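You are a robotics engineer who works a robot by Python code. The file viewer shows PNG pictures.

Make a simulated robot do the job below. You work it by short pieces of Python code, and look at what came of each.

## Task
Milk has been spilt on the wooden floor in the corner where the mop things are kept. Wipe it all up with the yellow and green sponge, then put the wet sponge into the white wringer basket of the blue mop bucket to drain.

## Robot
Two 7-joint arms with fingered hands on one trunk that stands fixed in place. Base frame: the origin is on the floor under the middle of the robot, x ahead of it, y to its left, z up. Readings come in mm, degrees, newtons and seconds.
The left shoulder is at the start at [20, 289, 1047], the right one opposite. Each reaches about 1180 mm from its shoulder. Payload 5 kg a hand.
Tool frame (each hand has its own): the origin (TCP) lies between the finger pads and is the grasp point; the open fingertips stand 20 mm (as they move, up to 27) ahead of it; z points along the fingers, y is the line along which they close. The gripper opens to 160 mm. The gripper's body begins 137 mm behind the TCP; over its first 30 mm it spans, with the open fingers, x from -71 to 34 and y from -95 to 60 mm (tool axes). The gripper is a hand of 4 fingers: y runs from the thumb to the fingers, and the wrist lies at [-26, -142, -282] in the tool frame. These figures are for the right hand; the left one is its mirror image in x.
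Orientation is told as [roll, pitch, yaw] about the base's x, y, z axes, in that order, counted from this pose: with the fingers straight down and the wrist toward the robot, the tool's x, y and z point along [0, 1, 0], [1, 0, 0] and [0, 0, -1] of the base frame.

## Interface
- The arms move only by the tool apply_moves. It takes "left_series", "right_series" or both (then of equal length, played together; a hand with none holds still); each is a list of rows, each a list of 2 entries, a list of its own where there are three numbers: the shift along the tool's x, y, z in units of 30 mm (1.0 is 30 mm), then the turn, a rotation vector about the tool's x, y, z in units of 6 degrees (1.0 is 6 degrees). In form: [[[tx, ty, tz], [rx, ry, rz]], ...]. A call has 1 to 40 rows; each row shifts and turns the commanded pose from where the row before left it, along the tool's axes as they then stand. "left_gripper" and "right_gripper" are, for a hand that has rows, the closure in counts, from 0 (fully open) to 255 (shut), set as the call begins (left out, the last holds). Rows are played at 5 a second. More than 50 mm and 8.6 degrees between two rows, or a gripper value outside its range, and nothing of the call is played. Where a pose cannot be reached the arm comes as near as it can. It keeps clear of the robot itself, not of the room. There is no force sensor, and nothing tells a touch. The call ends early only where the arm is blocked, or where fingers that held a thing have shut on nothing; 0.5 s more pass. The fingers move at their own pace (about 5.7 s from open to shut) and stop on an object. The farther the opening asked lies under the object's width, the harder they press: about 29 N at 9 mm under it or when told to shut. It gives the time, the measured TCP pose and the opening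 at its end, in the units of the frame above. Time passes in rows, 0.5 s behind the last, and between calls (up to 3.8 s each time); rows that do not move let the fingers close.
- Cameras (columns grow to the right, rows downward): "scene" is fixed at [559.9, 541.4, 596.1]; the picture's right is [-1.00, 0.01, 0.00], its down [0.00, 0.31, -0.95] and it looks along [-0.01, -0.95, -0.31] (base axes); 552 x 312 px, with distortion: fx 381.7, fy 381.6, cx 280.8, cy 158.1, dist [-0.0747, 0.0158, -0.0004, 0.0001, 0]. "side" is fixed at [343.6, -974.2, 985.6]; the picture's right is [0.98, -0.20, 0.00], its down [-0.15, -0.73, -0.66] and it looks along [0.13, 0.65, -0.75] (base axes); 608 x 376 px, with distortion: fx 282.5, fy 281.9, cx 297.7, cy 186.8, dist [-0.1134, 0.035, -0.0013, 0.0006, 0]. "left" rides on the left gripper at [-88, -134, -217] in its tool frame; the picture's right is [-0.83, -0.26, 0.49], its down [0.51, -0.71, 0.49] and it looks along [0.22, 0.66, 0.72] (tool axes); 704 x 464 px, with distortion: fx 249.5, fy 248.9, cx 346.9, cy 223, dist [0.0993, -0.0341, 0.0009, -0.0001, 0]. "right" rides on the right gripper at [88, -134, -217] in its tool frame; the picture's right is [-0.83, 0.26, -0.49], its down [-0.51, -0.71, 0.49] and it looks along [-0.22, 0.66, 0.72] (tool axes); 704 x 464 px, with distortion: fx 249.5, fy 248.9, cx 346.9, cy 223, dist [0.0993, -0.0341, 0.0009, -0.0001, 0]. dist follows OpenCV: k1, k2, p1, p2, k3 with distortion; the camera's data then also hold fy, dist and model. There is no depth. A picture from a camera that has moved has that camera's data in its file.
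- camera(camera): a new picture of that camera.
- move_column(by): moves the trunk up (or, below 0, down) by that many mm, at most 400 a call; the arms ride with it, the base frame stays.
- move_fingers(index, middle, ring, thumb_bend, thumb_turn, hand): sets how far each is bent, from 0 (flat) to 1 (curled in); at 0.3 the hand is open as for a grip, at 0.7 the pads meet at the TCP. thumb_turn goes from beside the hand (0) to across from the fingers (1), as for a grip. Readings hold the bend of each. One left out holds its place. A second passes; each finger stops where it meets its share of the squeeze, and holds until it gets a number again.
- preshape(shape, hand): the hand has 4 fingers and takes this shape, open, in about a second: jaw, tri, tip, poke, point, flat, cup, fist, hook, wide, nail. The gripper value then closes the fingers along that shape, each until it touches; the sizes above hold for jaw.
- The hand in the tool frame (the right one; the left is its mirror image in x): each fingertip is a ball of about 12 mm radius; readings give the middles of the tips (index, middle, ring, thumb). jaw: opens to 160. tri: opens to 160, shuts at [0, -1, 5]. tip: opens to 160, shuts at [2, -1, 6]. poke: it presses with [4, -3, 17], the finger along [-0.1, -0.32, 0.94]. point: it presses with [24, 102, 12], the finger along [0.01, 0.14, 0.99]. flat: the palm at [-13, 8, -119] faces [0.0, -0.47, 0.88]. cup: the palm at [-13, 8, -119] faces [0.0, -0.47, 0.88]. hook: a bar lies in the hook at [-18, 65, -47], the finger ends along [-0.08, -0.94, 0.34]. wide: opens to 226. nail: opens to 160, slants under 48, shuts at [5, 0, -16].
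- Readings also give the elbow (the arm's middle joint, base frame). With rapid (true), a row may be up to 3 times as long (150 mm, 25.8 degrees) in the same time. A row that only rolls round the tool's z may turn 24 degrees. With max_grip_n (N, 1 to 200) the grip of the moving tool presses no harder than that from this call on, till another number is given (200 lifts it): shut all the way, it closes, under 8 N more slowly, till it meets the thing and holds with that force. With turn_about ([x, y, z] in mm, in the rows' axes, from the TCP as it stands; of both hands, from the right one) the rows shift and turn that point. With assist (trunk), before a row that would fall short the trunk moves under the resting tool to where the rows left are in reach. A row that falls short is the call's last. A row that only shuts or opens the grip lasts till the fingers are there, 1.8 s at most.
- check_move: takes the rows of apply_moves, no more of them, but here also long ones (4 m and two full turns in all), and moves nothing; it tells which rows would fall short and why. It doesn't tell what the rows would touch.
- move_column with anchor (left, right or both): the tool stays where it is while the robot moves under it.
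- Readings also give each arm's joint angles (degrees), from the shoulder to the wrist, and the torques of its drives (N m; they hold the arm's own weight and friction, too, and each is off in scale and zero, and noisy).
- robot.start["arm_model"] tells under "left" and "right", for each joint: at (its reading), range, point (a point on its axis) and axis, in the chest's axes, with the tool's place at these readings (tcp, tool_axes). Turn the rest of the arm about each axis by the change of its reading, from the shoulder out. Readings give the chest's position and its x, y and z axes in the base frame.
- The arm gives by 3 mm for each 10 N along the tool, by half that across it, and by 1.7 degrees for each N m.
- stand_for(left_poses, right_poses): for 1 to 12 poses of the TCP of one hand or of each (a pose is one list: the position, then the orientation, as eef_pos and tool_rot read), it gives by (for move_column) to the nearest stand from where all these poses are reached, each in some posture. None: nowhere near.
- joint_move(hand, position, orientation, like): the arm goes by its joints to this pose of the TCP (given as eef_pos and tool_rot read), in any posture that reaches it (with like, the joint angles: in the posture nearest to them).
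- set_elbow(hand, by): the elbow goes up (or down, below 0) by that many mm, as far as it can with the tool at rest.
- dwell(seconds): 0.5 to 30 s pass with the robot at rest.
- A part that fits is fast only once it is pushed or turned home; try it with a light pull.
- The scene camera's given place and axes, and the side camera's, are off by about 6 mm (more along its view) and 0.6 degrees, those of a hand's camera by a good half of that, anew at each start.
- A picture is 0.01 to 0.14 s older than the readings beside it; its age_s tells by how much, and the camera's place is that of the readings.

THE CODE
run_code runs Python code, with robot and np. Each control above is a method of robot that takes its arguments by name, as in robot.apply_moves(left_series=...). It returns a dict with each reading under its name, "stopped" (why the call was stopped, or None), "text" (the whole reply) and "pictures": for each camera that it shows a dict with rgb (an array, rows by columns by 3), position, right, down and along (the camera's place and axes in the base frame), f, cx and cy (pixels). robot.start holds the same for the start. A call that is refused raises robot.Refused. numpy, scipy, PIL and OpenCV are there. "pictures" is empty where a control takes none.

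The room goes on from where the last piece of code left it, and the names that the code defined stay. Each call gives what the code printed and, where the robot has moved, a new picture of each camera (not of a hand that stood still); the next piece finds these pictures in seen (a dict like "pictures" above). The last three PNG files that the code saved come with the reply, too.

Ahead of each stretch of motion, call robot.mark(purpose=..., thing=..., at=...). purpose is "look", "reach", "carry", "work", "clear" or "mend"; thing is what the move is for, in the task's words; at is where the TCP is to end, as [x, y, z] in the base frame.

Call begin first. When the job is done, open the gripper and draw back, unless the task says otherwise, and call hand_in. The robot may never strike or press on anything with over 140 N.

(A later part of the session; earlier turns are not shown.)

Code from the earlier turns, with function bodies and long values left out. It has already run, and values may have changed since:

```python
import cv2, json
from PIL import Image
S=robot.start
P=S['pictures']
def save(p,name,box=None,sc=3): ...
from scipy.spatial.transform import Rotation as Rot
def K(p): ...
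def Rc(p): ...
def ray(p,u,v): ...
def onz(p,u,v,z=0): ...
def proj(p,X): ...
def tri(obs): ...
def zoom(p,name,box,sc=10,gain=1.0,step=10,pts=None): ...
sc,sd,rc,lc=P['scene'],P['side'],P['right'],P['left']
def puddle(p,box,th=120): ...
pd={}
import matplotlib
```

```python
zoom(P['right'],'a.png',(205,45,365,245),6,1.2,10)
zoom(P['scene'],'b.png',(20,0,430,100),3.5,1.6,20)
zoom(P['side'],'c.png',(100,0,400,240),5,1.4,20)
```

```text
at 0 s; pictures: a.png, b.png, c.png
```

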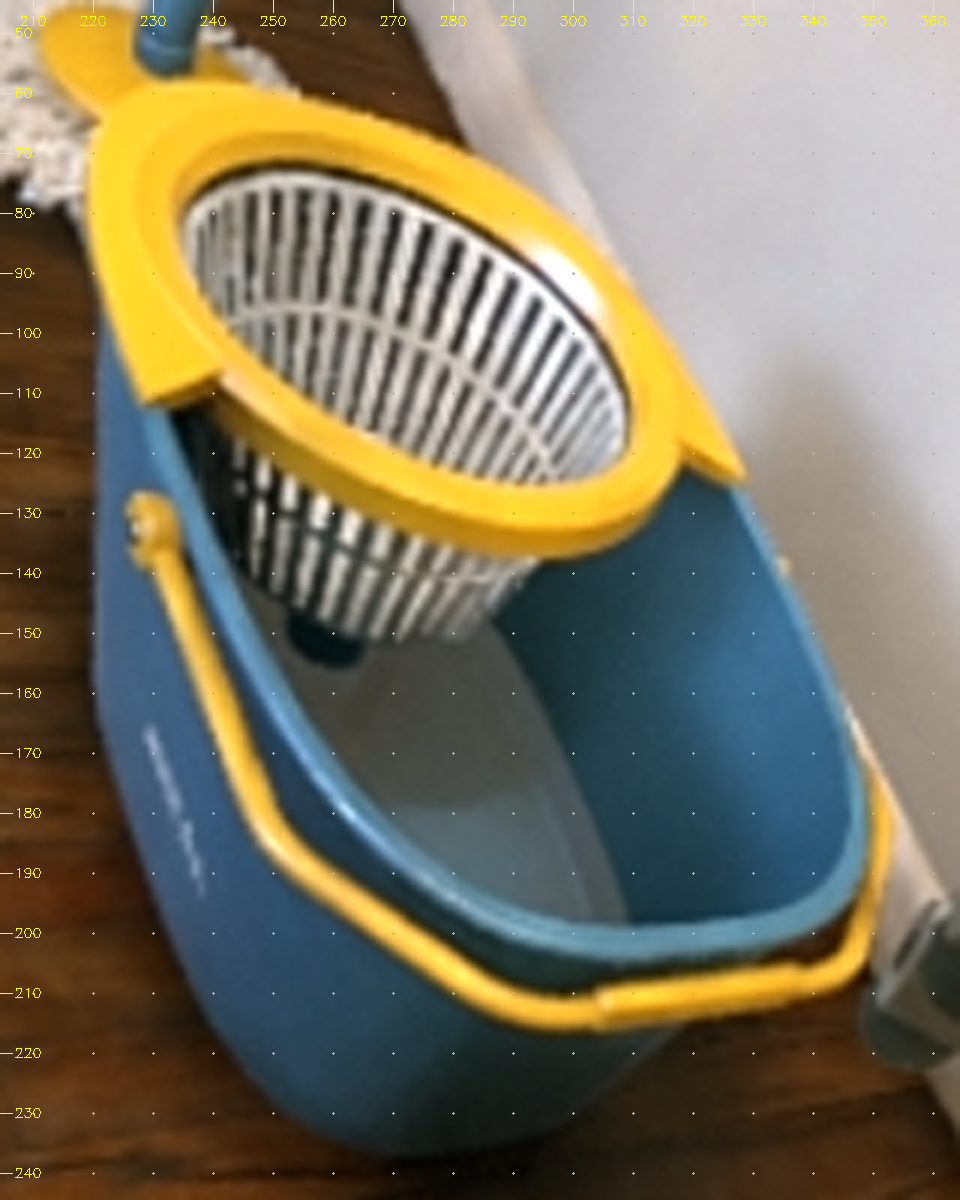

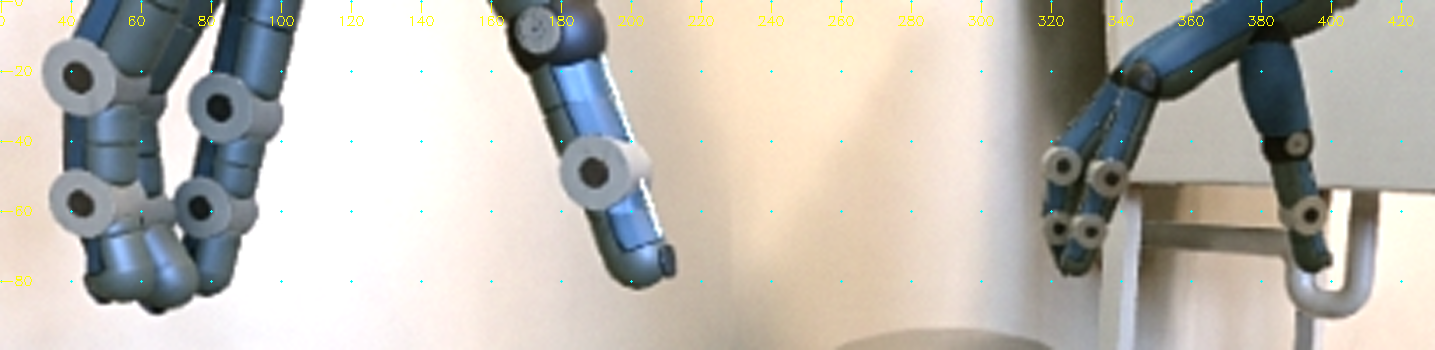

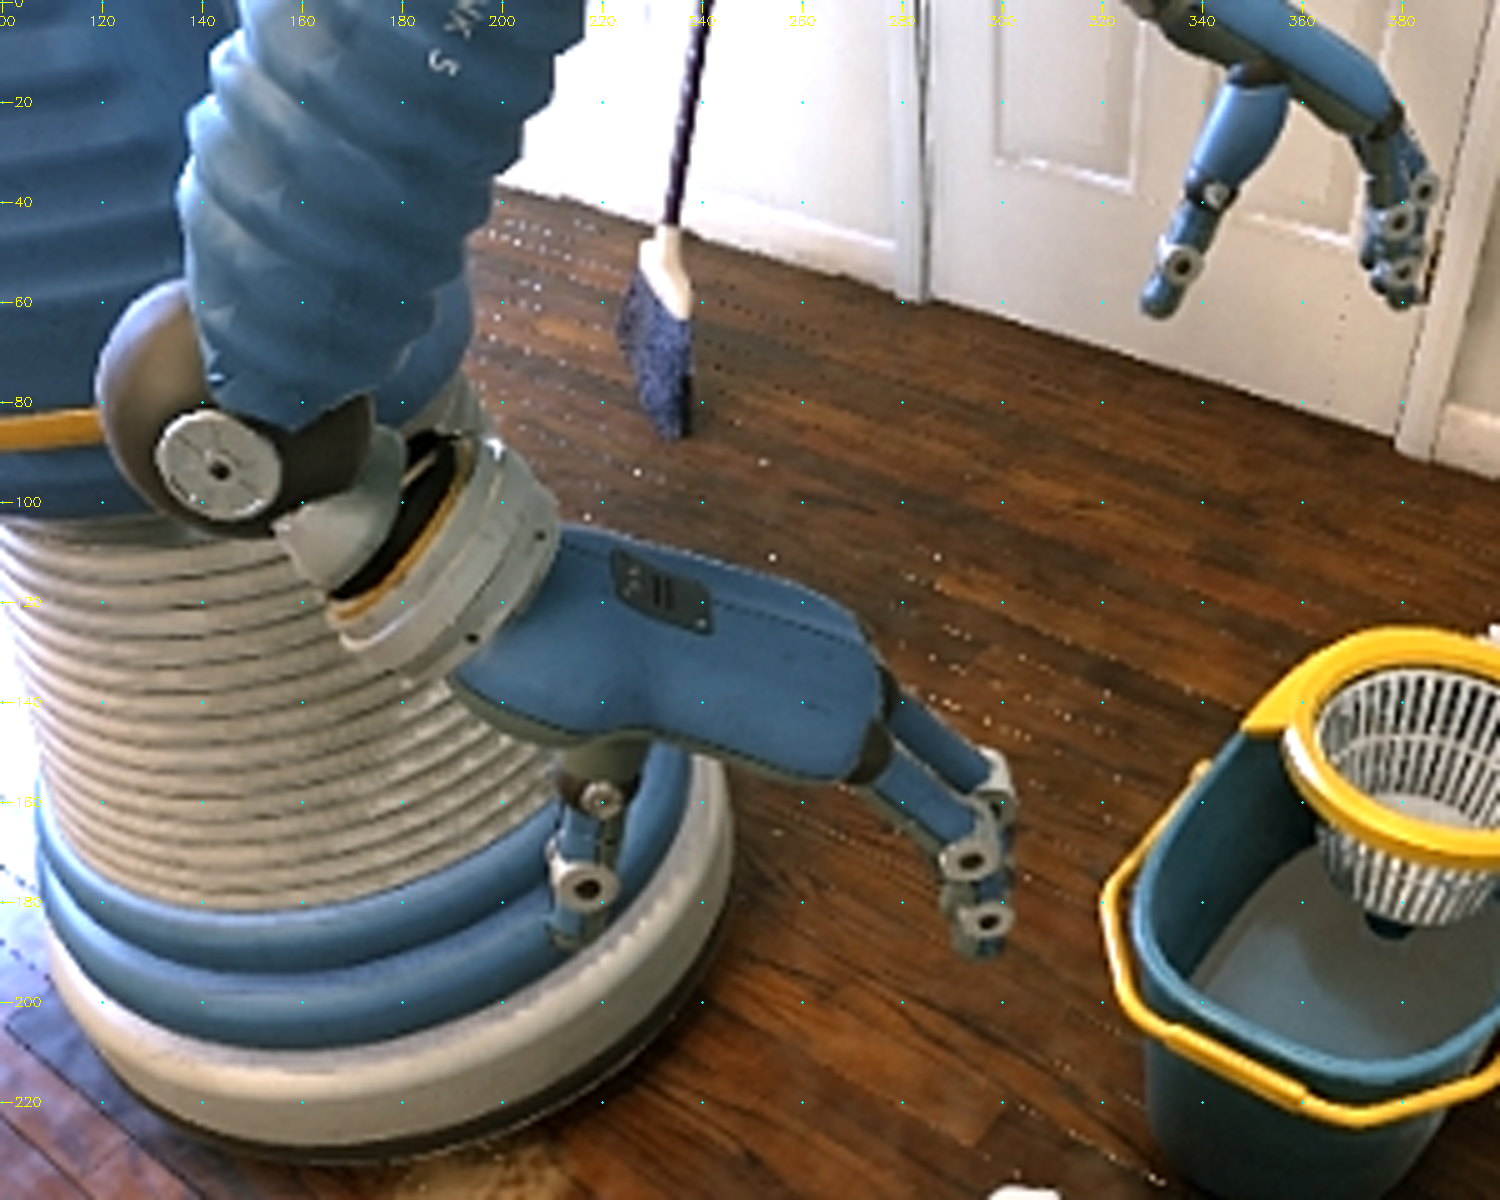

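```python
from scipy.optimize import least_squares
R0=np.array([[0,1,0],[1,0,0],[0,0,-1.]]).T
def Rtool(rpy): return Rot.from_euler('xyz',rpy,degrees=True).as_matrix()@R0
def rpy_of(R): return Rot.from_matrix(R@R0.T).as_euler('xyz',degrees=True)
def tips(r,h): return np.array(r[h+'_eef_pos'])+np.array(r[h+'_fingertips'])@Rtool(r[h+'_tool_rot']).T
print(proj(sc,tips(S,'left')),proj(sc,tips(S,'right')),proj(sd,tips(S,'left')),proj(sd,tips(S,'right')))
def adj(p,x):
    q=dict(p);dR=Rot.from_rotvec(np.radians(x[3:])).as_matrix()
    R=dR@Rc(p); q['right'],q['down'],q['along']=R
    q['position']=np.array(p['position'])+Rc(p).T@x[:3]; return q
def cen(p,box,th=95):
    im=p['rgb'][box[1]:box[3],box[0]:box[2]];m=(im.min(2)>th);y,x=np.nonzero(m);return x.mean()+box[0],y.mean()+box[1]
cams={'sc':sc,'sd':sd,'rc':rc,'lc':lc}
obs={
'A':{'sc':(207.6,197.8),'sd':(348,145),'lc':(545.3,318.2),'rc':(228,111)},
'B':{'sc':(142.5,166.5),'sd':(418.3,173.5),'lc':(572.7,164.8),'rc':(328.8,123.3)},
'scr':{'sc':(228.7,203.5),'lc':(584.5,344),'rc':(227.3,132.5)},
's1':{'sc':(373,210.3),'sd':(245.8,290.3),'rc':(268.3,402.5)},
's2':{'sc':(343.5,209.2),'sd':(273.8,289.5),'rc':(291.5,357)},
's3':{'sc':(371,202.5),'sd':(245.8,309.5),'rc':(291.5,419)},
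's4':{'sc':(344,201.3),'sd':(274,307.7)},
'pc':{'sc':cen(sc,(285,228,330,260)),'rc':cen(rc,(235,258,280,305))},
'pk':{'sc':(293,250.2),'sd':(310.8,237.8),'rc':(253.6,264.3)},
'lt':{'sc':(202,74.5),'sd':(331.5,59.5)},
'rt':{'sc':(395,73.3),'sd':(214.5,184.5)},
'h1':{'sd':(333,205.7),'rc':(304,212)},
'h2':{'sd':(360.5,219.3),'rc':(338,208)},
}
known={'lt':tips(S,'left')[3],'rt':tips(S,'right')[3]}
names=list(obs)
X0=np.array([tri([(cams[c],*uv) for c,uv in obs[n].items()])[0] for n in names])
def res(x):
    cs={c:adj(cams[c],x[6*i:6*i+6]) for i,c in enumerate(cams)}
    X=x[24:].reshape(-1,3);r=[]
    for i,c in enumerate(cams):
        s=1 if c[0]=='s' else .55
        r+=list(x[6*i:6*i+6]/(s*np.array([4,4,7,.45,.45,.45])))
    for n,Xi in zip(names,X):
        for c,uv in obs[n].items(): r+=list((proj(cs[c],Xi)[0]-uv)/(1.0 if n in known else .6))
        if n in known: r+=list((Xi-known[n])/1.5)
        if n[0]=='p': r.append((Xi[2]-1)/.5)
    zs=X[3:7,2]; r+=list((zs-zs.mean())/.5)
    return np.array(r)
sol=least_squares(res,np.r_[np.zeros(24),X0.ravel()])
np.set_printoptions(precision=2,suppress=True)
print(sol.cost,len(sol.fun)-len(sol.x)); CX={c:sol.x[6*i:6*i+6] for i,c in enumerate(cams)};print(CX)
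XX=dict(zip(names,sol.x[24:].reshape(-1,3)))
for n in names: print(n,XX[n])
C={c:adj(cams[c],CX[c]) for c in cams}
print('bottom',onz(C['sc'],372.5,219),onz(C['sc'],344,217.8),onz(C['sd'],247,312),onz(C['sd'],273.5,311.3))
for n,b in [('sc',(285,228,330,260)),('sd',(288,232,315,260)),('rc',(235,258,280,305))]:
    c=puddle(C[n],b,95);pd[n]=c;print(n,c.min(0),c.max(0),c.mean(0))
```

```text
[[ 78.8  82.5]
 [ 67.5  86.1]
 [ 54.9  83.9]
 [201.2  81. ]] [[327.6  80.1]
 [325.7  79.4]
 [324.3  76. ]
 [394.5  79.2]] [[380.4  59.2]
 [377.5  56.2]
 [375.   51.5]
 [332.5  60.8]] [[291.8 172. ]
 [294.5 180.6]
 [297.1 187.7]
 [217.3 184.9]]
8.154859216837727 43
{'sc': array([-2.56,  3.76,  0.1 ,  0.52, -0.09, -0.29]), 'sd': array([ 1.51, -0.55,  6.1 ,  0.19, -0.23,  0.1 ]), 'rc': array([ 0.  ,  0.33, -0.53,  0.09,  0.07, -0.01]), 'lc': array([-0.33, -0.08,  0.58,  0.06,  0.11,  0.13])}
A [ 707.17 -179.79  267.8 ]
B [ 908.97 -378.79  268.59]
scr [ 667.16 -202.45  244.36]
s1 [ 249.15 -585.27   34.97]
s2 [ 342.29 -598.06   34.81]
s3 [ 239.39 -647.87   34.77]
s4 [ 332.33 -660.23   34.84]
pc [ 478.16 -438.68    0.95]
pk [ 518.91 -404.85    1.06]
lt [667.85  -4.68 536.19]
rt [ 242.48 -497.02  486.56]
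h1 [ 574.34 -441.51  248.95]
h2 [ 643.95 -511.97  248.64]
bottom [ 245.47 -592.46    0.  ] [ 339.33 -604.01    0.  ] [ 240.09 -646.64    0.  ] [ 328.9  -660.84    0.  ]
sc [ 436.39 -484.62    1.  ] [ 516.11 -395.      1.  ] [ 479.7  -438.35    1.  ]
sd [ 436.47 -476.83    1.  ] [ 517.85 -391.34    1.  ] [ 478.85 -432.67    1.  ]
rc [ 437.47 -485.3     1.  ] [ 519.19 -392.77    1.  ] [ 477.99 -440.63    1.  ]
at 0 s; pictures: none, as the robot has not moved
```

```python
def fitcirc(ob,x0):
    def r(x):
        return np.array([np.linalg.norm(onz(C[c],u,v,x[2])[:2]-x[:2])-x[3] for c,L in ob.items() for u,v in L])
    s=least_squares(r,x0);return s.x,np.abs(s.fun).max()
# inner lower edge of yellow collar
print('collar inner',fitcirc({'lc':[(441.5,235),(510,183.5),(578,235),(510,281),(460,200),(560,200)],'rc':[(262,71.3),(309.5,112),(234.5,82),(290,85)],'sd':[(383,132.5),(415,155),(363,146)],'sc':[(150,176),(88.5,201),(120,181)]},[780,-200,250,90]))
print('basket bottom',fitcirc({'lc':[(466,253),(505,224),(550,255),(480,231),(535,233)],'rc':[(272,151.5)],'sd':[(383,158.5),(383,185)]},[780,-200,150,65]))
for z in (140,150,160,170):
    print(z,[onz(C['lc'],u,v,z)[:2] for u,v in [(466,253),(505,224),(550,255),(508,280)]],onz(C['sd'],383,158.5,z))
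print('bin lid',fitcirc({'sd':[(297.5,287),(348,241),(407,298),(360,347.5),(315,252),(390,260),(312,327)],'sc':[(290,114)]},[520,-700,370,120]))
print(tri([(C['sd'],354.5,283),(C['sc'],289.5,94.5)]))
print('lid tab',tri([(C['sd'],292,268),(C['sc'],327.5,108.5)]))
print('pedal',tri([(C['sd'],283.5,308),(C['sc'],333.5,198.5)]), tri([(C['rc'],309,323),(C['sc'],318,206)]))
print('bin base',[onz(C['sc'],u,v) for u,v in[(290,213),(305,211),(272,210.5)]],[onz(C['rc'],u,v) for u,v in [(322,308),(330,288)]])
print('bucket base',[onz(C['rc'],u,v)[:2] for u,v in [(250,228),(270,237),(290,235),(238,207)]])
print('handle',[onz(C['rc'],u,v,248)[:2] for u,v in [(250,185),(293,213),(346,206)]])
print('sink legs',onz(C['sc'],424,200),onz(C['sc'],334,174),onz(C['sc'],470,167),onz(C['sd'],185,352),onz(C['rc'],418,437))
print('robot base',[np.linalg.norm(onz(C['sd'],u,v)[:2]) for u,v in [(160,232),(200,228),(230,207)]])
print('wall',onz(C['lc'],400,175),onz(C['lc'],340,174),onz(C['sd'],381,376),onz(C['sd'],458,178))
```

```text
collar inner (array([ 865.16, -222.13,  261.75,  102.03]), np.float64(2.641984167228742))
basket bottom (array([ 864.48, -223.3 ,  136.48,   77.32]), np.float64(3.75995898695804))
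140 [array([ 904.33, -160.16]), array([ 926.4 , -267.15]), array([ 824.53, -286.77]), array([ 812.68, -194.85])] [ 898.13 -155.03  140.  ]
150 [array([ 899.86, -159.07]), array([ 921.57, -264.31]), array([ 821.36, -283.62]), array([ 809.69, -193.19])] [ 891.57 -164.72  150.  ]
160 [array([ 895.39, -157.97]), array([ 916.74, -261.47]), array([ 818.18, -280.46]), array([ 806.71, -191.53])] [ 885.  -174.4  160. ]
170 [array([ 890.91, -156.88]), array([ 911.91, -258.64]), array([ 815.01, -277.31]), array([ 803.73, -189.87])] [ 878.44 -184.09  170.  ]
bin lid (array([ 519.28, -756.08,  349.08,  125.99]), np.float64(0.8657137482827579))
(array([ 517.91, -758.62,  389.89]), [array([ 0.2, -0. ]), array([0.2, 0. ])])
lid tab (array([ 395.37, -680.86,  355.96]), [array([ 0.9, -0. ]), array([0.6, 0. ])])
pedal (array([ 365.21, -669.75,   41.44]), [array([ 0.6, -0. ]), array([0.6, 0. ])]) (array([ 427.02, -607.31,   42.8 ]), [array([ 0.3, -0.3]), array([0.2, 0.1])])
bin base [array([ 519.39, -644.36,    0.  ]), array([ 466.61, -658.69,    0.  ]), array([ 581.62, -665.06,    0.  ])] [array([ 494.78, -641.28,    0.  ]), array([ 563.27, -644.53,    0.  ])]
bucket base [array([ 616.79, -339.98]), array([ 621.82, -403.59]), array([ 663.6 , -453.97]), array([ 662.08, -275.56])]
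handle [array([ 564.67, -313.58]), array([ 556.98, -421.15]), array([ 666.08, -530.13])]
sink legs [  16.41 -737.09    0.  ] [  313.35 -1019.62     0.  ] [ -336.25 -1093.07     0.  ] [  32.99 -739.36    0.  ] [  305.98 -1019.25     0.  ]
robot base [np.float64(274.5110313037636), np.float64(280.6225867664052), np.float64(275.927263907562)]
wall [1388.82 -147.17   -0.  ] [1615.26   84.65    0.  ] [ 616.3  -921.77    0.  ] [1310.02 -222.36    0.  ]
at 0 s; pictures: none, as the robot has not moved
```

```python
for pose in [[300,-624,32,0,0,-98],[500,-460,30,0,0,-45],[860,-222,330,0,0,0],[855,-222,250,0,0,0],[855,-222,220,0,0,0],[850,-222,200,0,0,0],[850,-222,175,0,0,0],[850,-222,200,0,-10,0],[850,-222,180,0,-10,0],[850,-222,180,0,-20,0]]:
    try:
        r=robot.stand_for(right_poses=[pose]);print(pose,r['text'])
    except Exception as e: print(pose,e)
am=S['arm_model']['right'];pt=np.array(am['point'])
print(np.linalg.norm(pt[3]-pt[1]),np.linalg.norm(pt[5]-pt[3]))
```

```text
[300, -624, 32, 0, 0, -98] by: 0.0
[500, -460, 30, 0, 0, -45] by: None
[860, -222, 330, 0, 0, 0] by: None
[855, -222, 250, 0, 0, 0] by: None
[855, -222, 220, 0, 0, 0] by: None
[850, -222, 200, 0, 0, 0] by: None
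[850, -222, 175, 0, 0, 0] by: None
[850, -222, 200, 0, -10, 0] by: None
[850, -222, 180, 0, -10, 0] by: None
[850, -222, 180, 0, -20, 0] by: None
448.5656473694793 414.21557189463556
at 0 s; pictures: scene, side
```

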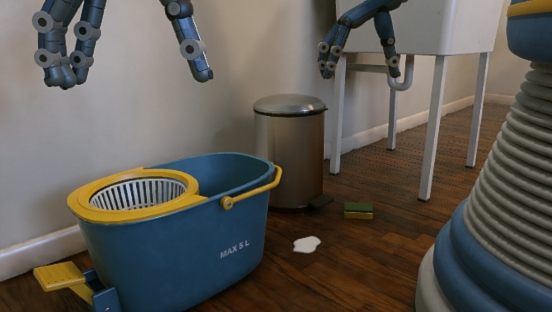

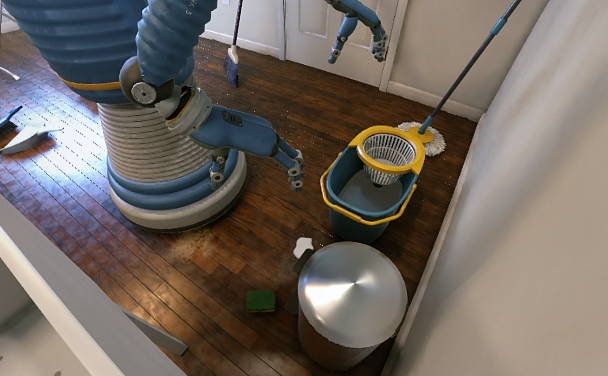

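```python
from scipy.spatial.transform import Slerp
def rows_from(p0,R0_,poses):
    rows=[];p=np.array(p0,float);R=R0_
    for p1,R1 in poses:
        d=R.T@(np.array(p1)-p)/30; w=np.degrees(Rot.from_matrix(R.T@R1).as_rotvec())/6
        rows.append([d.tolist(),w.tolist()]);p=np.array(p1,float);R=R1
    return rows
cur=[np.array(S['right_eef_pos']),Rtool(S['right_tool_rot'])]
def chk(wps):
    rows=rows_from(cur[0],cur[1],[(np.array(w[:3],float),Rtool(w[3:])) for w in wps])
    try: return robot.check_move(right_series=rows)['text']
    except Exception as e: return 'REF '+str(e)
for pose in [[300,-624,32,0,0,-98],[478,-439,30,0,0,-45],[500,-460,30,0,0,-45],[478,-439,30,0,0,-20],[860,-222,330,0,0,0],[855,-222,250,0,0,0],[855,-222,250,0,-20,0]]:
    print(pose,chk([pose]))
AX=np.array(am['axis']);AX/=np.linalg.norm(AX,axis=1)[:,None];Q0=np.array(am['at']);RG=np.array(am['range'])
def fk(q,cp,ca):
    R=np.eye(3);t=np.zeros(3);pts=[];axs=[]
    for i in range(7):
        pts.append(R@pt[i]+t);axs.append(R@AX[i])
        Ri=Rot.from_rotvec(AX[i]*np.radians(q[i]-Q0[i])).as_matrix()
        t=t+R@(pt[i]-Ri@pt[i]);R=R@Ri
    A=np.array(ca).T
    return A@(R@am['tcp']+t)+cp, A@R@np.array(am['tool_axes']).T, np.array(pts)@A.T+cp, np.array(axs)@A.T
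print(fk(Q0,np.array(S['chest position']),S['chest axes']))
```

```text
[300, -624, 32, 0, 0, -98] every row is in reach
right fingertips at the last pose, as now bent (base frame): [[298.0, -715.0, 29.0], [268.0, -712.0, 28.0], [239.0, -709.0, 34.0], [312.0, -532.0, 31.0]]
[478, -439, 30, 0, 0, -45] every row is in reach
right fingertips at the last pose, as now bent (base frame): [[549.0, -495.0, 26.0], [529.0, -517.0, 25.0], [509.0, -538.0, 32.0], [411.0, -373.0, 29.0]]
[500, -460, 30, 0, 0, -45] every row is in reach
right fingertips at the last pose, as now bent (base frame): [[571.0, -515.0, 26.0], [551.0, -537.0, 25.0], [531.0, -559.0, 31.0], [433.0, -394.0, 29.0]]
[478, -439, 30, 0, 0, -20] every row is in reach
right fingertips at the last pose, as now bent (base frame): [[566.0, -459.0, 26.0], [557.0, -487.0, 25.0], [548.0, -515.0, 31.0], [389.0, -407.0, 29.0]]
[860, -222, 330, 0, 0, 0] every row is in reach
right fingertips at the last pose, as now bent (base frame): [[950.0, -209.0, 326.0], [951.0, -239.0, 325.0], [952.0, -268.0, 331.0], [766.0, -220.0, 328.0]]
[855, -222, 250, 0, 0, 0] every row is in reach
right fingertips at the last pose, as now bent (base frame): [[945.0, -209.0, 246.0], [946.0, -239.0, 245.0], [947.0, -268.0, 251.0], [761.0, -220.0, 248.0]]
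[855, -222, 250, 0, -20, 0] every row is in reach
right fingertips at the last pose, as now bent (base frame): [[941.0, -209.0, 277.0], [942.0, -239.0, 277.0], [941.0, -268.0, 282.0], [767.0, -220.0, 216.0]]
(array([ 331.6 , -497.02,  492.72]), array([[ 0.  ,  1.  ,  0.01],
       [ 1.  , -0.  , -0.  ],
       [-0.  ,  0.01, -1.  ]]), array([[  19.47, -209.21, 1046.19],
       [  19.46, -290.01, 1046.25],
       [ 138.67, -343.73, 1076.42],
       [ 417.55, -484.61, 1116.07],
       [ 359.07, -511.03,  995.61],
       [ 187.34, -522.63,  773.81],
       [ 220.72, -522.81,  730.06]]), array([[-0.  , -1.  ,  0.  ],
       [ 0.25, -0.  , -0.97],
       [ 0.89, -0.4 ,  0.23],
       [ 0.46,  0.8 , -0.4 ],
       [-0.61, -0.04, -0.79],
       [ 0.03, -1.  ,  0.03],
       [ 0.61, -0.  , -0.79]]))
at 0 s; pictures: scene, side
```

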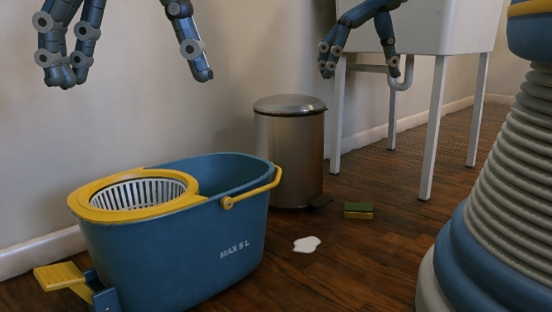

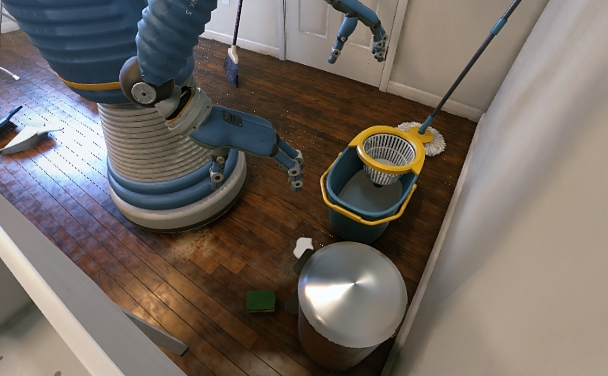

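```python
pre=[[300,-624,32,0,0,-98],[478,-439,30,0,0,-45],[470,-400,360,0,0,-30],[855,-215,350,0,0,3]]
for pose in [[855,-215,230,0,0,3],[855,-215,210,0,0,3],[850,-215,190,0,0,3],[850,-215,170,0,0,3],[850,-215,200,0,-10,3],[850,-215,185,0,-10,3],[850,-215,170,0,-10,3]]:
    print(pose,chk(pre+[pose]).split('right fingertips')[0])
```

```text
[855, -215, 230, 0, 0, 3] right hand would fall short: row 5 (row 5: the arm is stretched; short by 20.0 mm and 0.0 degrees; no clear posture reaches the last pose from here; with assist the robot looks for a place from which the rows are in reach)

[855, -215, 210, 0, 0, 3] right hand would fall short: row 5 (row 5: the arm is stretched; short by 40.0 mm and 0.0 degrees; no clear posture reaches the last pose from here; with assist the robot looks for a place from which the rows are in reach)

[850, -215, 190, 0, 0, 3] right hand would fall short: row 5 (row 5: the arm is stretched; short by 56.0 mm and 0.0 degrees; no clear posture reaches the last pose from here; with assist the robot looks for a place from which the rows are in reach)

[850, -215, 170, 0, 0, 3] right hand would fall short: row 5 (row 5: the arm is stretched; short by 76.0 mm and 0.0 degrees; no clear posture reaches the last pose from here; with assist the robot looks for a place from which the rows are in reach)

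[850, -215, 200, 0, -10, 3] right hand would fall short: row 5 (row 5: the arm is stretched; short by 19.0 mm and 1.0 degrees; no clear posture reaches the last pose from here; with assist the robot looks for a place from which the rows are in reach)

[850, -215, 185, 0, -10, 3] right hand would fall short: row 5 (row 5: the arm is stretched; short by 35.0 mm and 2.0 degrees; no clear posture reaches the last pose from here; with assist the robot looks for a place from which the rows are in reach)

[850, -215, 170, 0, -10, 3] right hand would fall short: row 5 (row 5: the arm is stretched; short by 53.0 mm and 2.0 degrees; no clear posture reaches the last pose from here; with assist the robot looks for a place from which the rows are in reach)
at 0 s; pictures: scene, side
```

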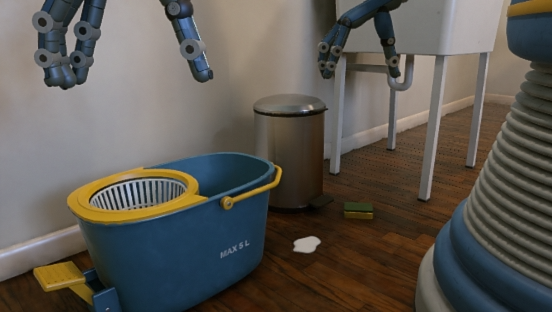

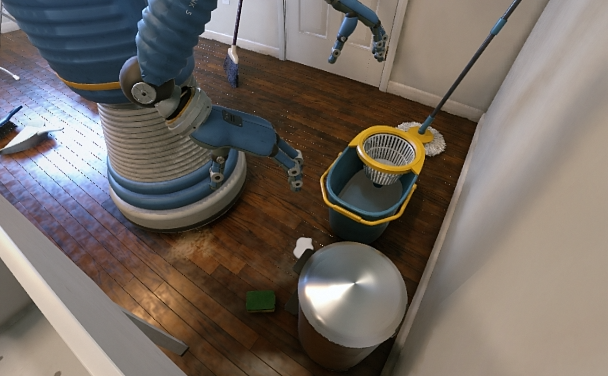

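```python
from scipy.interpolate import PchipInterpolator
def seg(a,b,ra,rb,n=5): return [(np.array(a)*(1-t)+np.array(b)*t,ra*(1-t)+rb*t) for t in np.linspace(0,1,n)]
def hand_model(o):
    h=o/2+12;L=[];yp=62+0.45*h
    for x,xb,dz in [(11,20,0),(-19,-19,0),(-48,-60,-5)]:
        L+=seg([x,h,9+dz],[xb,yp,-58],13,17)+seg([xb,yp,-58],[xb,45,-120],17,20)+seg([xb*.8,45,-125],[xb*.6-8,-50,-185],22,28)
    L+=seg([0,-h,7],[0,-68,-70],13,17)+seg([0,-68,-70],[0,-55,-150],20,30)
    L+=seg([-26,-75,-200],[-26,-142,-282],55,55)+[(np.array([88,-134,-217.]),30)]
    return np.array([a for a,b in L]),np.array([b for a,b in L])
def dbox(X,lo,hi):
    d=np.maximum(np.array(lo)-X,X-np.array(hi));return np.linalg.norm(np.maximum(d,0),axis=1)+np.minimum(d.max(1),0)
def st(X): return np.c_[(X[:,0]+X[:,1])/2**.5,(X[:,0]-X[:,1])/2**.5,X[:,2]]
def obst(X):
    Y=st(X);D={}
    a=np.linalg.norm(X[:,:2]-[519,-757],axis=1)-127;b=X[:,2]-385
    D['bin']=np.where((a>0)&(b>0),np.hypot(a,b),np.maximum(a,b))
    D['tab']=dbox(Y,[-205,758,345],[-135,790,362]);D['pedal']=dbox(Y,[-217,728,0],[-125,790,45])
    f=np.clip(Y[:,2]/250,0,1);rr=90
    hs=205+f*42;ht=112+f*42
    q=np.c_[abs(Y[:,0]-335)-(hs-rr),abs(Y[:,1]-769)-(ht-rr)]
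    a=np.linalg.norm(np.maximum(q,0),axis=1)+np.minimum(q.max(1),0)-rr;b=X[:,2]-280
    D['bucket']=np.where((a>0)&(b>0),np.hypot(a,b),np.maximum(a,b))
    D['wall']=1085-Y[:,1];D['sink']=dbox(Y,[-1050,510,0],[-475,1000,900])
    return D
def clear(poses,o):
    H,r=hand_model(o);out={}
    for i,(p,R) in enumerate(poses):
        for k,d in obst(H@R.T+p).items():
            m=(d-r).min()
            if k not in out or m<out[k][0]: out[k]=(round(float(m)),i)
    return out
def path(wps,n,ease=True,ts=None):
    W=np.array([list(cur[0])+list(rpy_of(cur[1]))]+[list(w) for w in wps],float)
    d=np.maximum(np.linalg.norm(np.diff(W[:,:3],axis=0),axis=1)/50,np.linalg.norm(np.diff(W[:,3:],axis=0),axis=1)/8.6)
    s=np.r_[0,np.cumsum(d)]/d.sum() if ts is None else np.r_[0,ts]
    f=PchipInterpolator(s,W)
    v=np.minimum(1,np.minimum(np.arange(1,n+1),np.arange(n,0,-1))/3.0) if ease else np.ones(n)
    return [(w[:3],Rtool(w[3:])) for w in f(np.cumsum(v)/v.sum())]
def info(poses,o):
    rows=rows_from(cur[0],cur[1],poses)
    print(len(rows),'max step',max(np.linalg.norm(r[0]) for r in rows)*30,max(np.linalg.norm(r[1]) for r in rows)*6,clear(poses,o))
    return rows
def show(r):
    for k in ['stopped','time_s','right_eef_pos','right_tool_rot','right_opening','right_bend','right_fingertips','right_joint angles','right_joint torques','right_elbow','chest position','trunk travel left (down, up)','left_eef_pos']: print(k,r.get(k))
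LOG=[]
def go(poses,**kw):
    rows=rows_from(cur[0],cur[1],poses)
    r=robot.apply_moves(right_series=rows,**kw);cur[0],cur[1]=np.array(poses[-1][0],float),poses[-1][1];LOG.append(r);show(r);return r
keep=list(cur);cur[0]=cur[0]-[0,0,48]
ps=path([[305,-515,300,0,0,-55],[300,-590,170,0,0,-90],[303,-624.5,100,0,0,-98.3]],17)
info(ps,160);info(ps,100)
cur[:]=keep
```

```text
17 max step 37.71566996655402 7.460706375570033 {'bin': (62, 11), 'tab': (53, 9), 'pedal': (78, 16), 'bucket': (136, 16), 'wall': (334, 16), 'sink': (112, 16)}
17 max step 37.71566996655402 7.460706375570033 {'bin': (69, 12), 'tab': (65, 9), 'pedal': (62, 16), 'bucket': (136, 16), 'wall': (342, 16), 'sink': (123, 16)}
at 0 s; pictures: none, as the robot has not moved
```

```python
robot.mark(purpose='reach',thing='yellow and green sponge',at=[303,-624.5,33])
r=robot.move_column(by=-48);show(r)
cur[:]=[np.array(r['right_eef_pos']),Rtool(r['right_tool_rot'])]
ps=path([[305,-515,300,0,0,-55],[300,-590,170,0,0,-90],[303,-624.5,90,0,0,-98.3]],17)
rows=info(ps,130)
t=robot.check_move(right_series=rows)['text'];print(t)
if t.startswith('every'): r=go(ps,right_gripper=100)
```

```text
stopped None
time_s 1.4
right_eef_pos [335.8, -496.2, 441.3]
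right_tool_rot [0.1, 0.0, -0.1]
right_opening 159.6
right_bend [0.3, 0.3, 0.3, 0.3, 0.97]
right_fingertips [[10.6, 90.8, 4.9], [-18.5, 92.2, 6.1], [-47.6, 93.1, -0.2], [0.5, -92.5, 2.2]]
right_joint angles [104.2, 23.6, -29.7, 134.8, -37.7, 75.0, 2.4]
right_joint torques [42.84, -2.03, -4.26, 4.61, -0.21, 2.43, 0.46]
right_elbow [417.0, -480.7, 1070.5]
chest position [7.1, -2.0, 999.5]
trunk travel left (down, up) [-1.0, 689.0]
left_eef_pos [761.5, -3.8, 489.6]
17 max step 39.05541623021676 7.702111578927834 {'bin': (66, 12), 'tab': (58, 9), 'pedal': (64, 16), 'bucket': (134, 16), 'wall': (338, 16), 'sink': (117, 16)}
every row is in reach
right fingertips at the last pose, as now bent (base frame): [[301.0, -718.0, 87.0], [271.0, -715.0, 86.0], [242.0, -711.0, 92.0], [316.0, -534.0, 88.0]]
stopped None
time_s 6.1
right_eef_pos [303.0, -626.2, 92.7]
right_tool_rot [0.1, -0.2, -98.2]
right_opening 97.5
right_bend [0.46, 0.46, 0.45, 0.46, 0.99]
right_fingertips [[11.6, 61.0, 6.2], [-19.7, 60.7, 5.6], [-48.0, 62.2, 0.2], [-0.3, -61.9, 4.6]]
right_joint angles [60.7, 34.2, 19.9, 79.4, 48.5, 47.0, 14.9]
right_joint torques [39.92, 9.33, -1.42, -0.42, 0.16, 2.5, 0.44]
right_elbow [333.8, -527.8, 786.9]
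chest position [6.9, -2.3, 999.4]
trunk travel left (down, up) [-1.0, 689.0]
left_eef_pos [761.1, -6.0, 491.5]
at 6 s; pictures: scene, right, left, side
```

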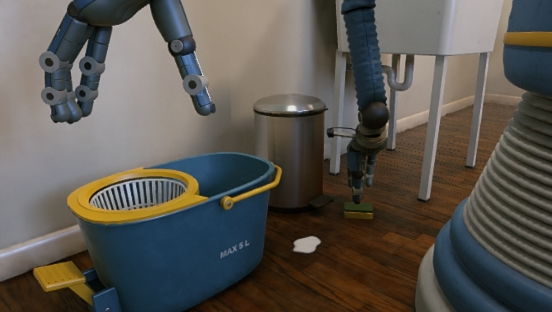

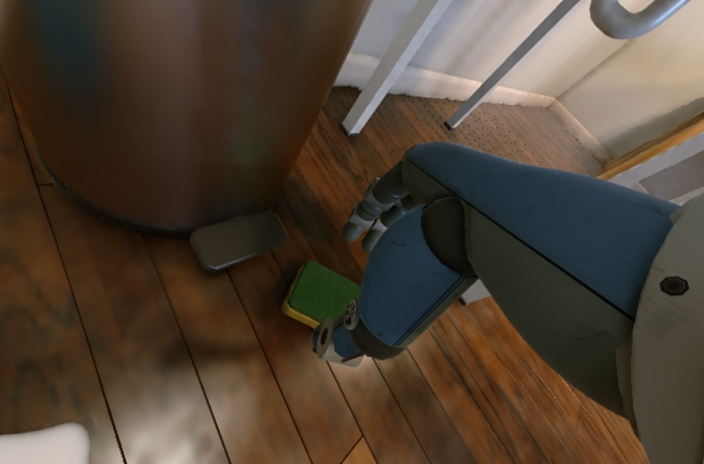

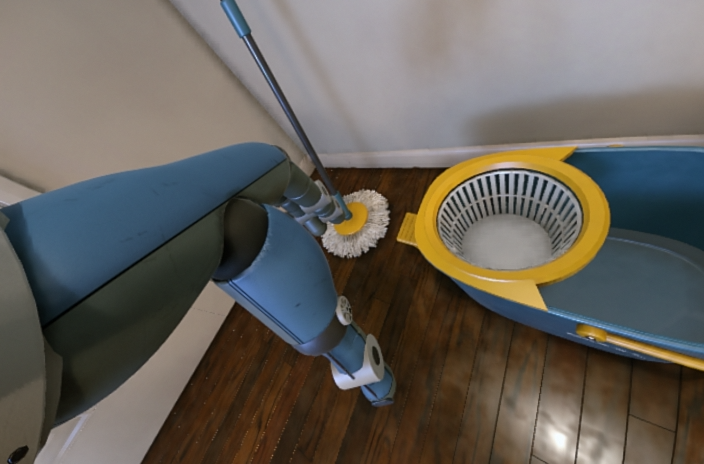

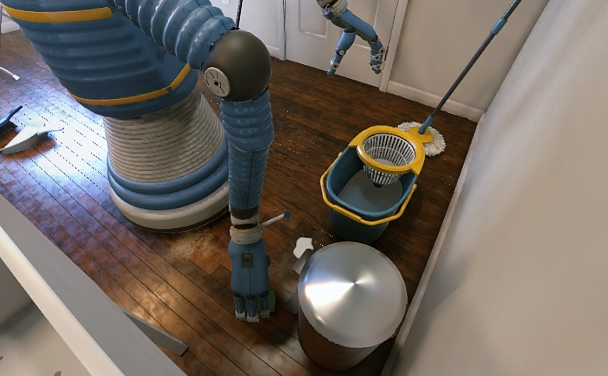

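```python
def cam(n,src=None): return adj((src or seen)[n],CX[{'scene':'sc','side':'sd','right':'rc','left':'lc'}[n]])
top=np.array([XX[k] for k in ['s1','s2','s3','s4']]);pts=np.r_[top,top*[1,1,0],tips(r,'right')]
hover=dict(seen)
zoom(cam('right'),'a.png',(265,200,405,375),6,1.7,10,pts)
zoom(cam('scene'),'b.png',(315,90,405,230),7,1.9,10,pts)
zoom(cam('side'),'c.png',(215,195,305,335),7,1.7,10,pts)
```

```text
at 6 s; pictures: a.png, b.png, c.png
```

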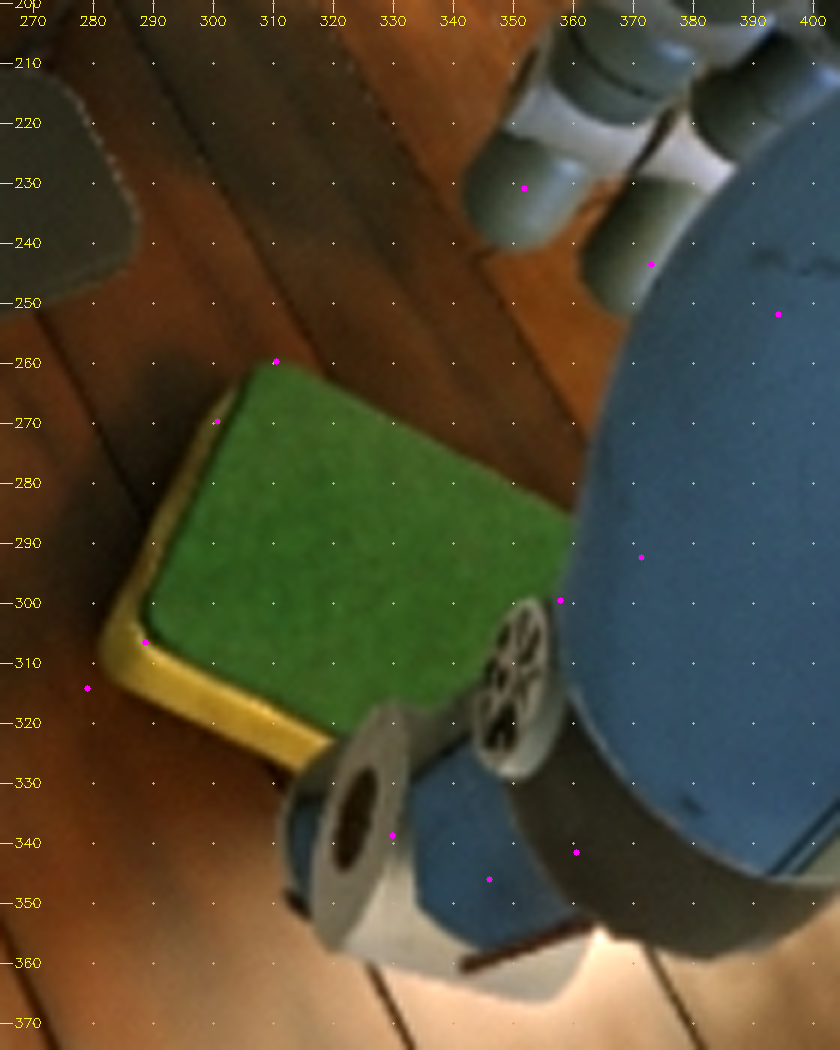

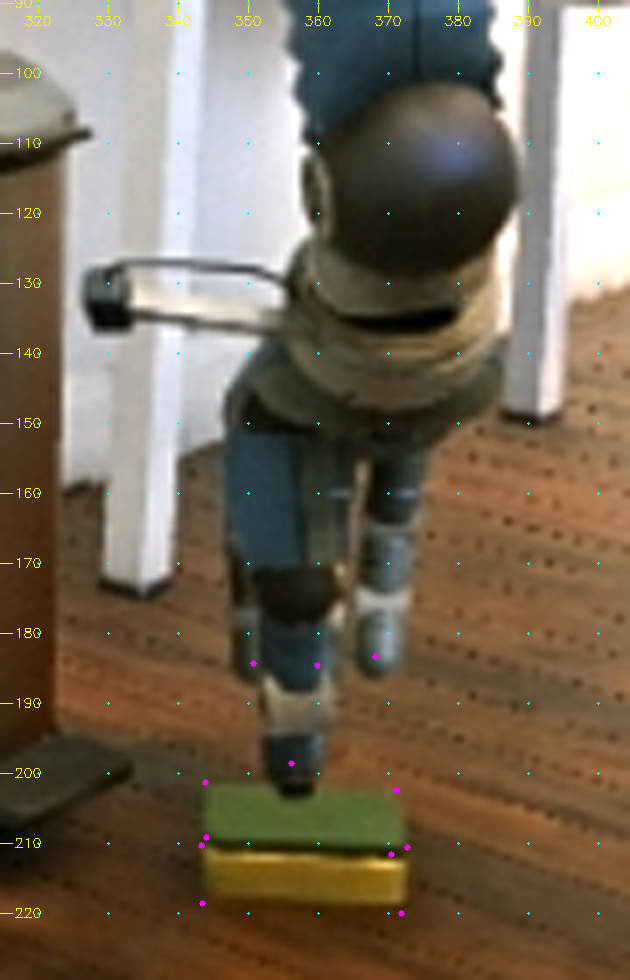

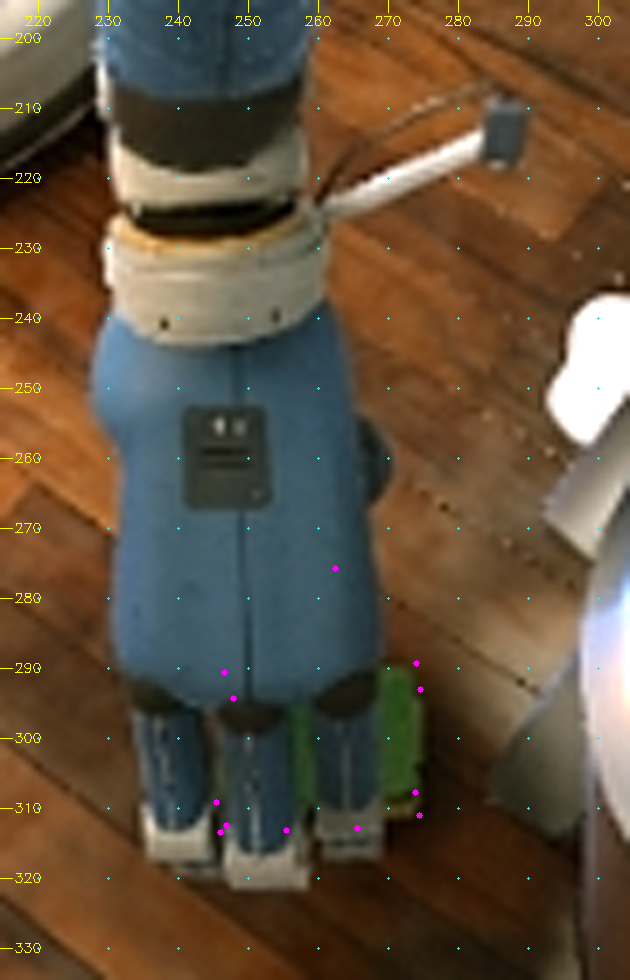

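```python
robot.mark(purpose='reach',thing='yellow and green sponge',at=[304,-626,24])
ps=path([[304,-625.3,23,0,0,-98.3]],5)
r=go(ps)
r=go([tuple(cur)],right_gripper=255,max_grip_n=14)
```

```text
stopped None
time_s 7.6
right_eef_pos [305.4, -627.1, 24.2]
right_tool_rot [0.0, -0.1, -98.2]
right_opening 97.5
right_bend [0.46, 0.46, 0.45, 0.46, 0.99]
right_fingertips [[11.6, 61.0, 6.2], [-19.7, 60.7, 5.6], [-48.0, 62.2, 0.2], [-0.3, -61.9, 4.6]]
right_joint angles [51.0, 29.1, 22.2, 63.9, 54.6, 41.6, 10.0]
right_joint torques [37.4, 10.5, -1.4, -1.92, 0.16, 2.59, 0.37]
right_elbow [311.9, -494.7, 725.7]
chest position [6.8, -2.2, 999.4]
trunk travel left (down, up) [-1.0, 689.0]
left_eef_pos [761.2, -5.9, 491.6]
stopped None
time_s 11.7
right_eef_pos [305.3, -626.8, 24.7]
right_tool_rot [0.1, -0.1, -98.2]
right_opening 19.8
right_bend [0.7, 0.69, 0.7, 0.58, 1.0]
right_fingertips [[10.2, 12.6, 6.1], [-19.3, 12.8, 5.2], [-47.9, 10.2, 1.6], [2.1, -37.6, 5.6]]
right_joint angles [51.1, 29.1, 22.1, 64.1, 54.4, 41.6, 10.1]
right_joint torques [38.15, 10.52, -1.33, -2.5, -0.01, 2.25, 0.45]
right_elbow [311.9, -494.7, 725.7]
chest position [6.8, -2.0, 999.4]
trunk travel left (down, up) [-1.0, 689.0]
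left_eef_pos [761.1, -5.9, 491.5]
at 12 s; pictures: scene, right, side
```

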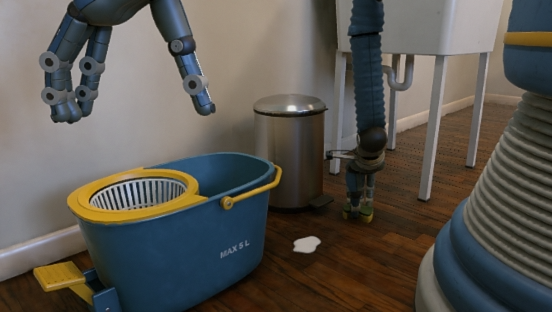

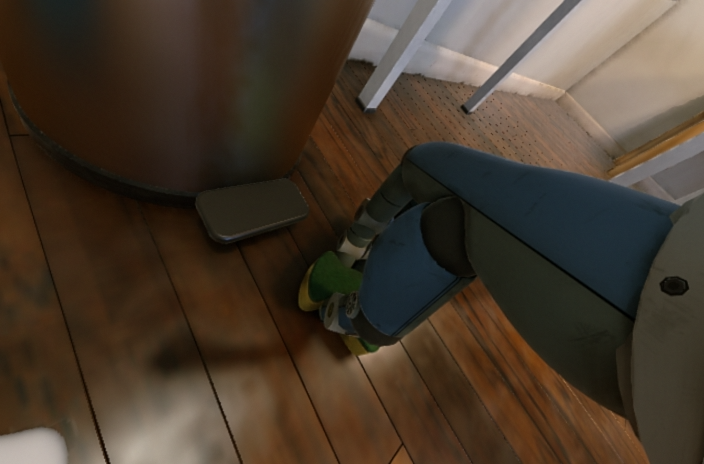

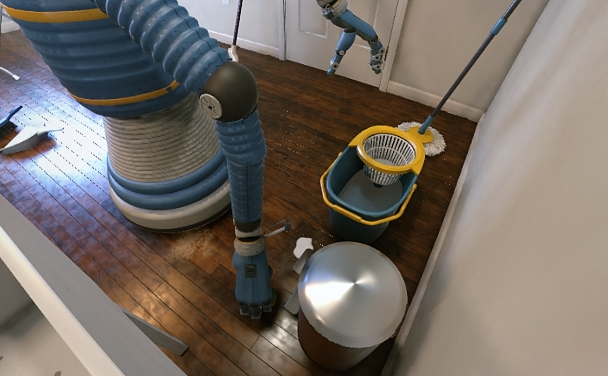

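```python
print(r['text'])
pts=np.r_[top,tips(r,'right')]
g1=dict(seen)
zoom(cam('right'),'a.png',(265,200,405,375),6,1.9,10,pts)
zoom(cam('scene'),'b.png',(330,175,390,230),14,2.4,10,pts)
zoom(cam('side'),'c.png',(225,270,295,335),12,2,10,pts)
```

```text
time_s: 11.7
left_eef_pos: [761.1, -5.9, 491.5]
left_tool_rot: [0.1, 0.1, 0.0]
left_opening: 159.6
left_shape: jaw
left_bend: [0.3, 0.3, 0.3, 0.3, 0.97]
left_fingertips: [[-11.5, 91.0, 4.6], [18.8, 92.2, 6.0], [47.7, 92.9, -0.6], [0.3, -92.8, 3.5]]
left_joint angles: [107.5, -6.7, 27.8, 83.5, 62.8, 32.0, -62.7]
left_joint torques: [49.84, 5.0, 6.52, -15.67, -1.96, 1.53, 0.33]
left_elbow: [451.1, 220.3, 1105.1]
right_eef_pos: [305.3, -626.8, 24.7]
right_tool_rot: [0.1, -0.1, -98.2]
right_opening: 19.8
right_shape: jaw
right_bend: [0.7, 0.69, 0.7, 0.58, 1.0]
right_fingertips: [[10.2, 12.6, 6.1], [-19.3, 12.8, 5.2], [-47.9, 10.2, 1.6], [2.1, -37.6, 5.6]]
right_joint angles: [51.1, 29.1, 22.1, 64.1, 54.4, 41.6, 10.1]
right_joint torques: [38.15, 10.52, -1.33, -2.5, -0.01, 2.25, 0.45]
right_elbow: [311.9, -494.7, 725.7]
right joints allow a turn about the tool's z of: [70.0, -150.0]
trunk travel left (down, up): [-1.0, 689.0]
chest position: [6.8, -2.0, 999.4]
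chest axes: [[1.0, 0.0, -0.0069], [0.0, 1.0, 0.0031], [0.0069, -0.0031, 1.0]]
at 12 s; pictures: a.png, b.png, c.png
```

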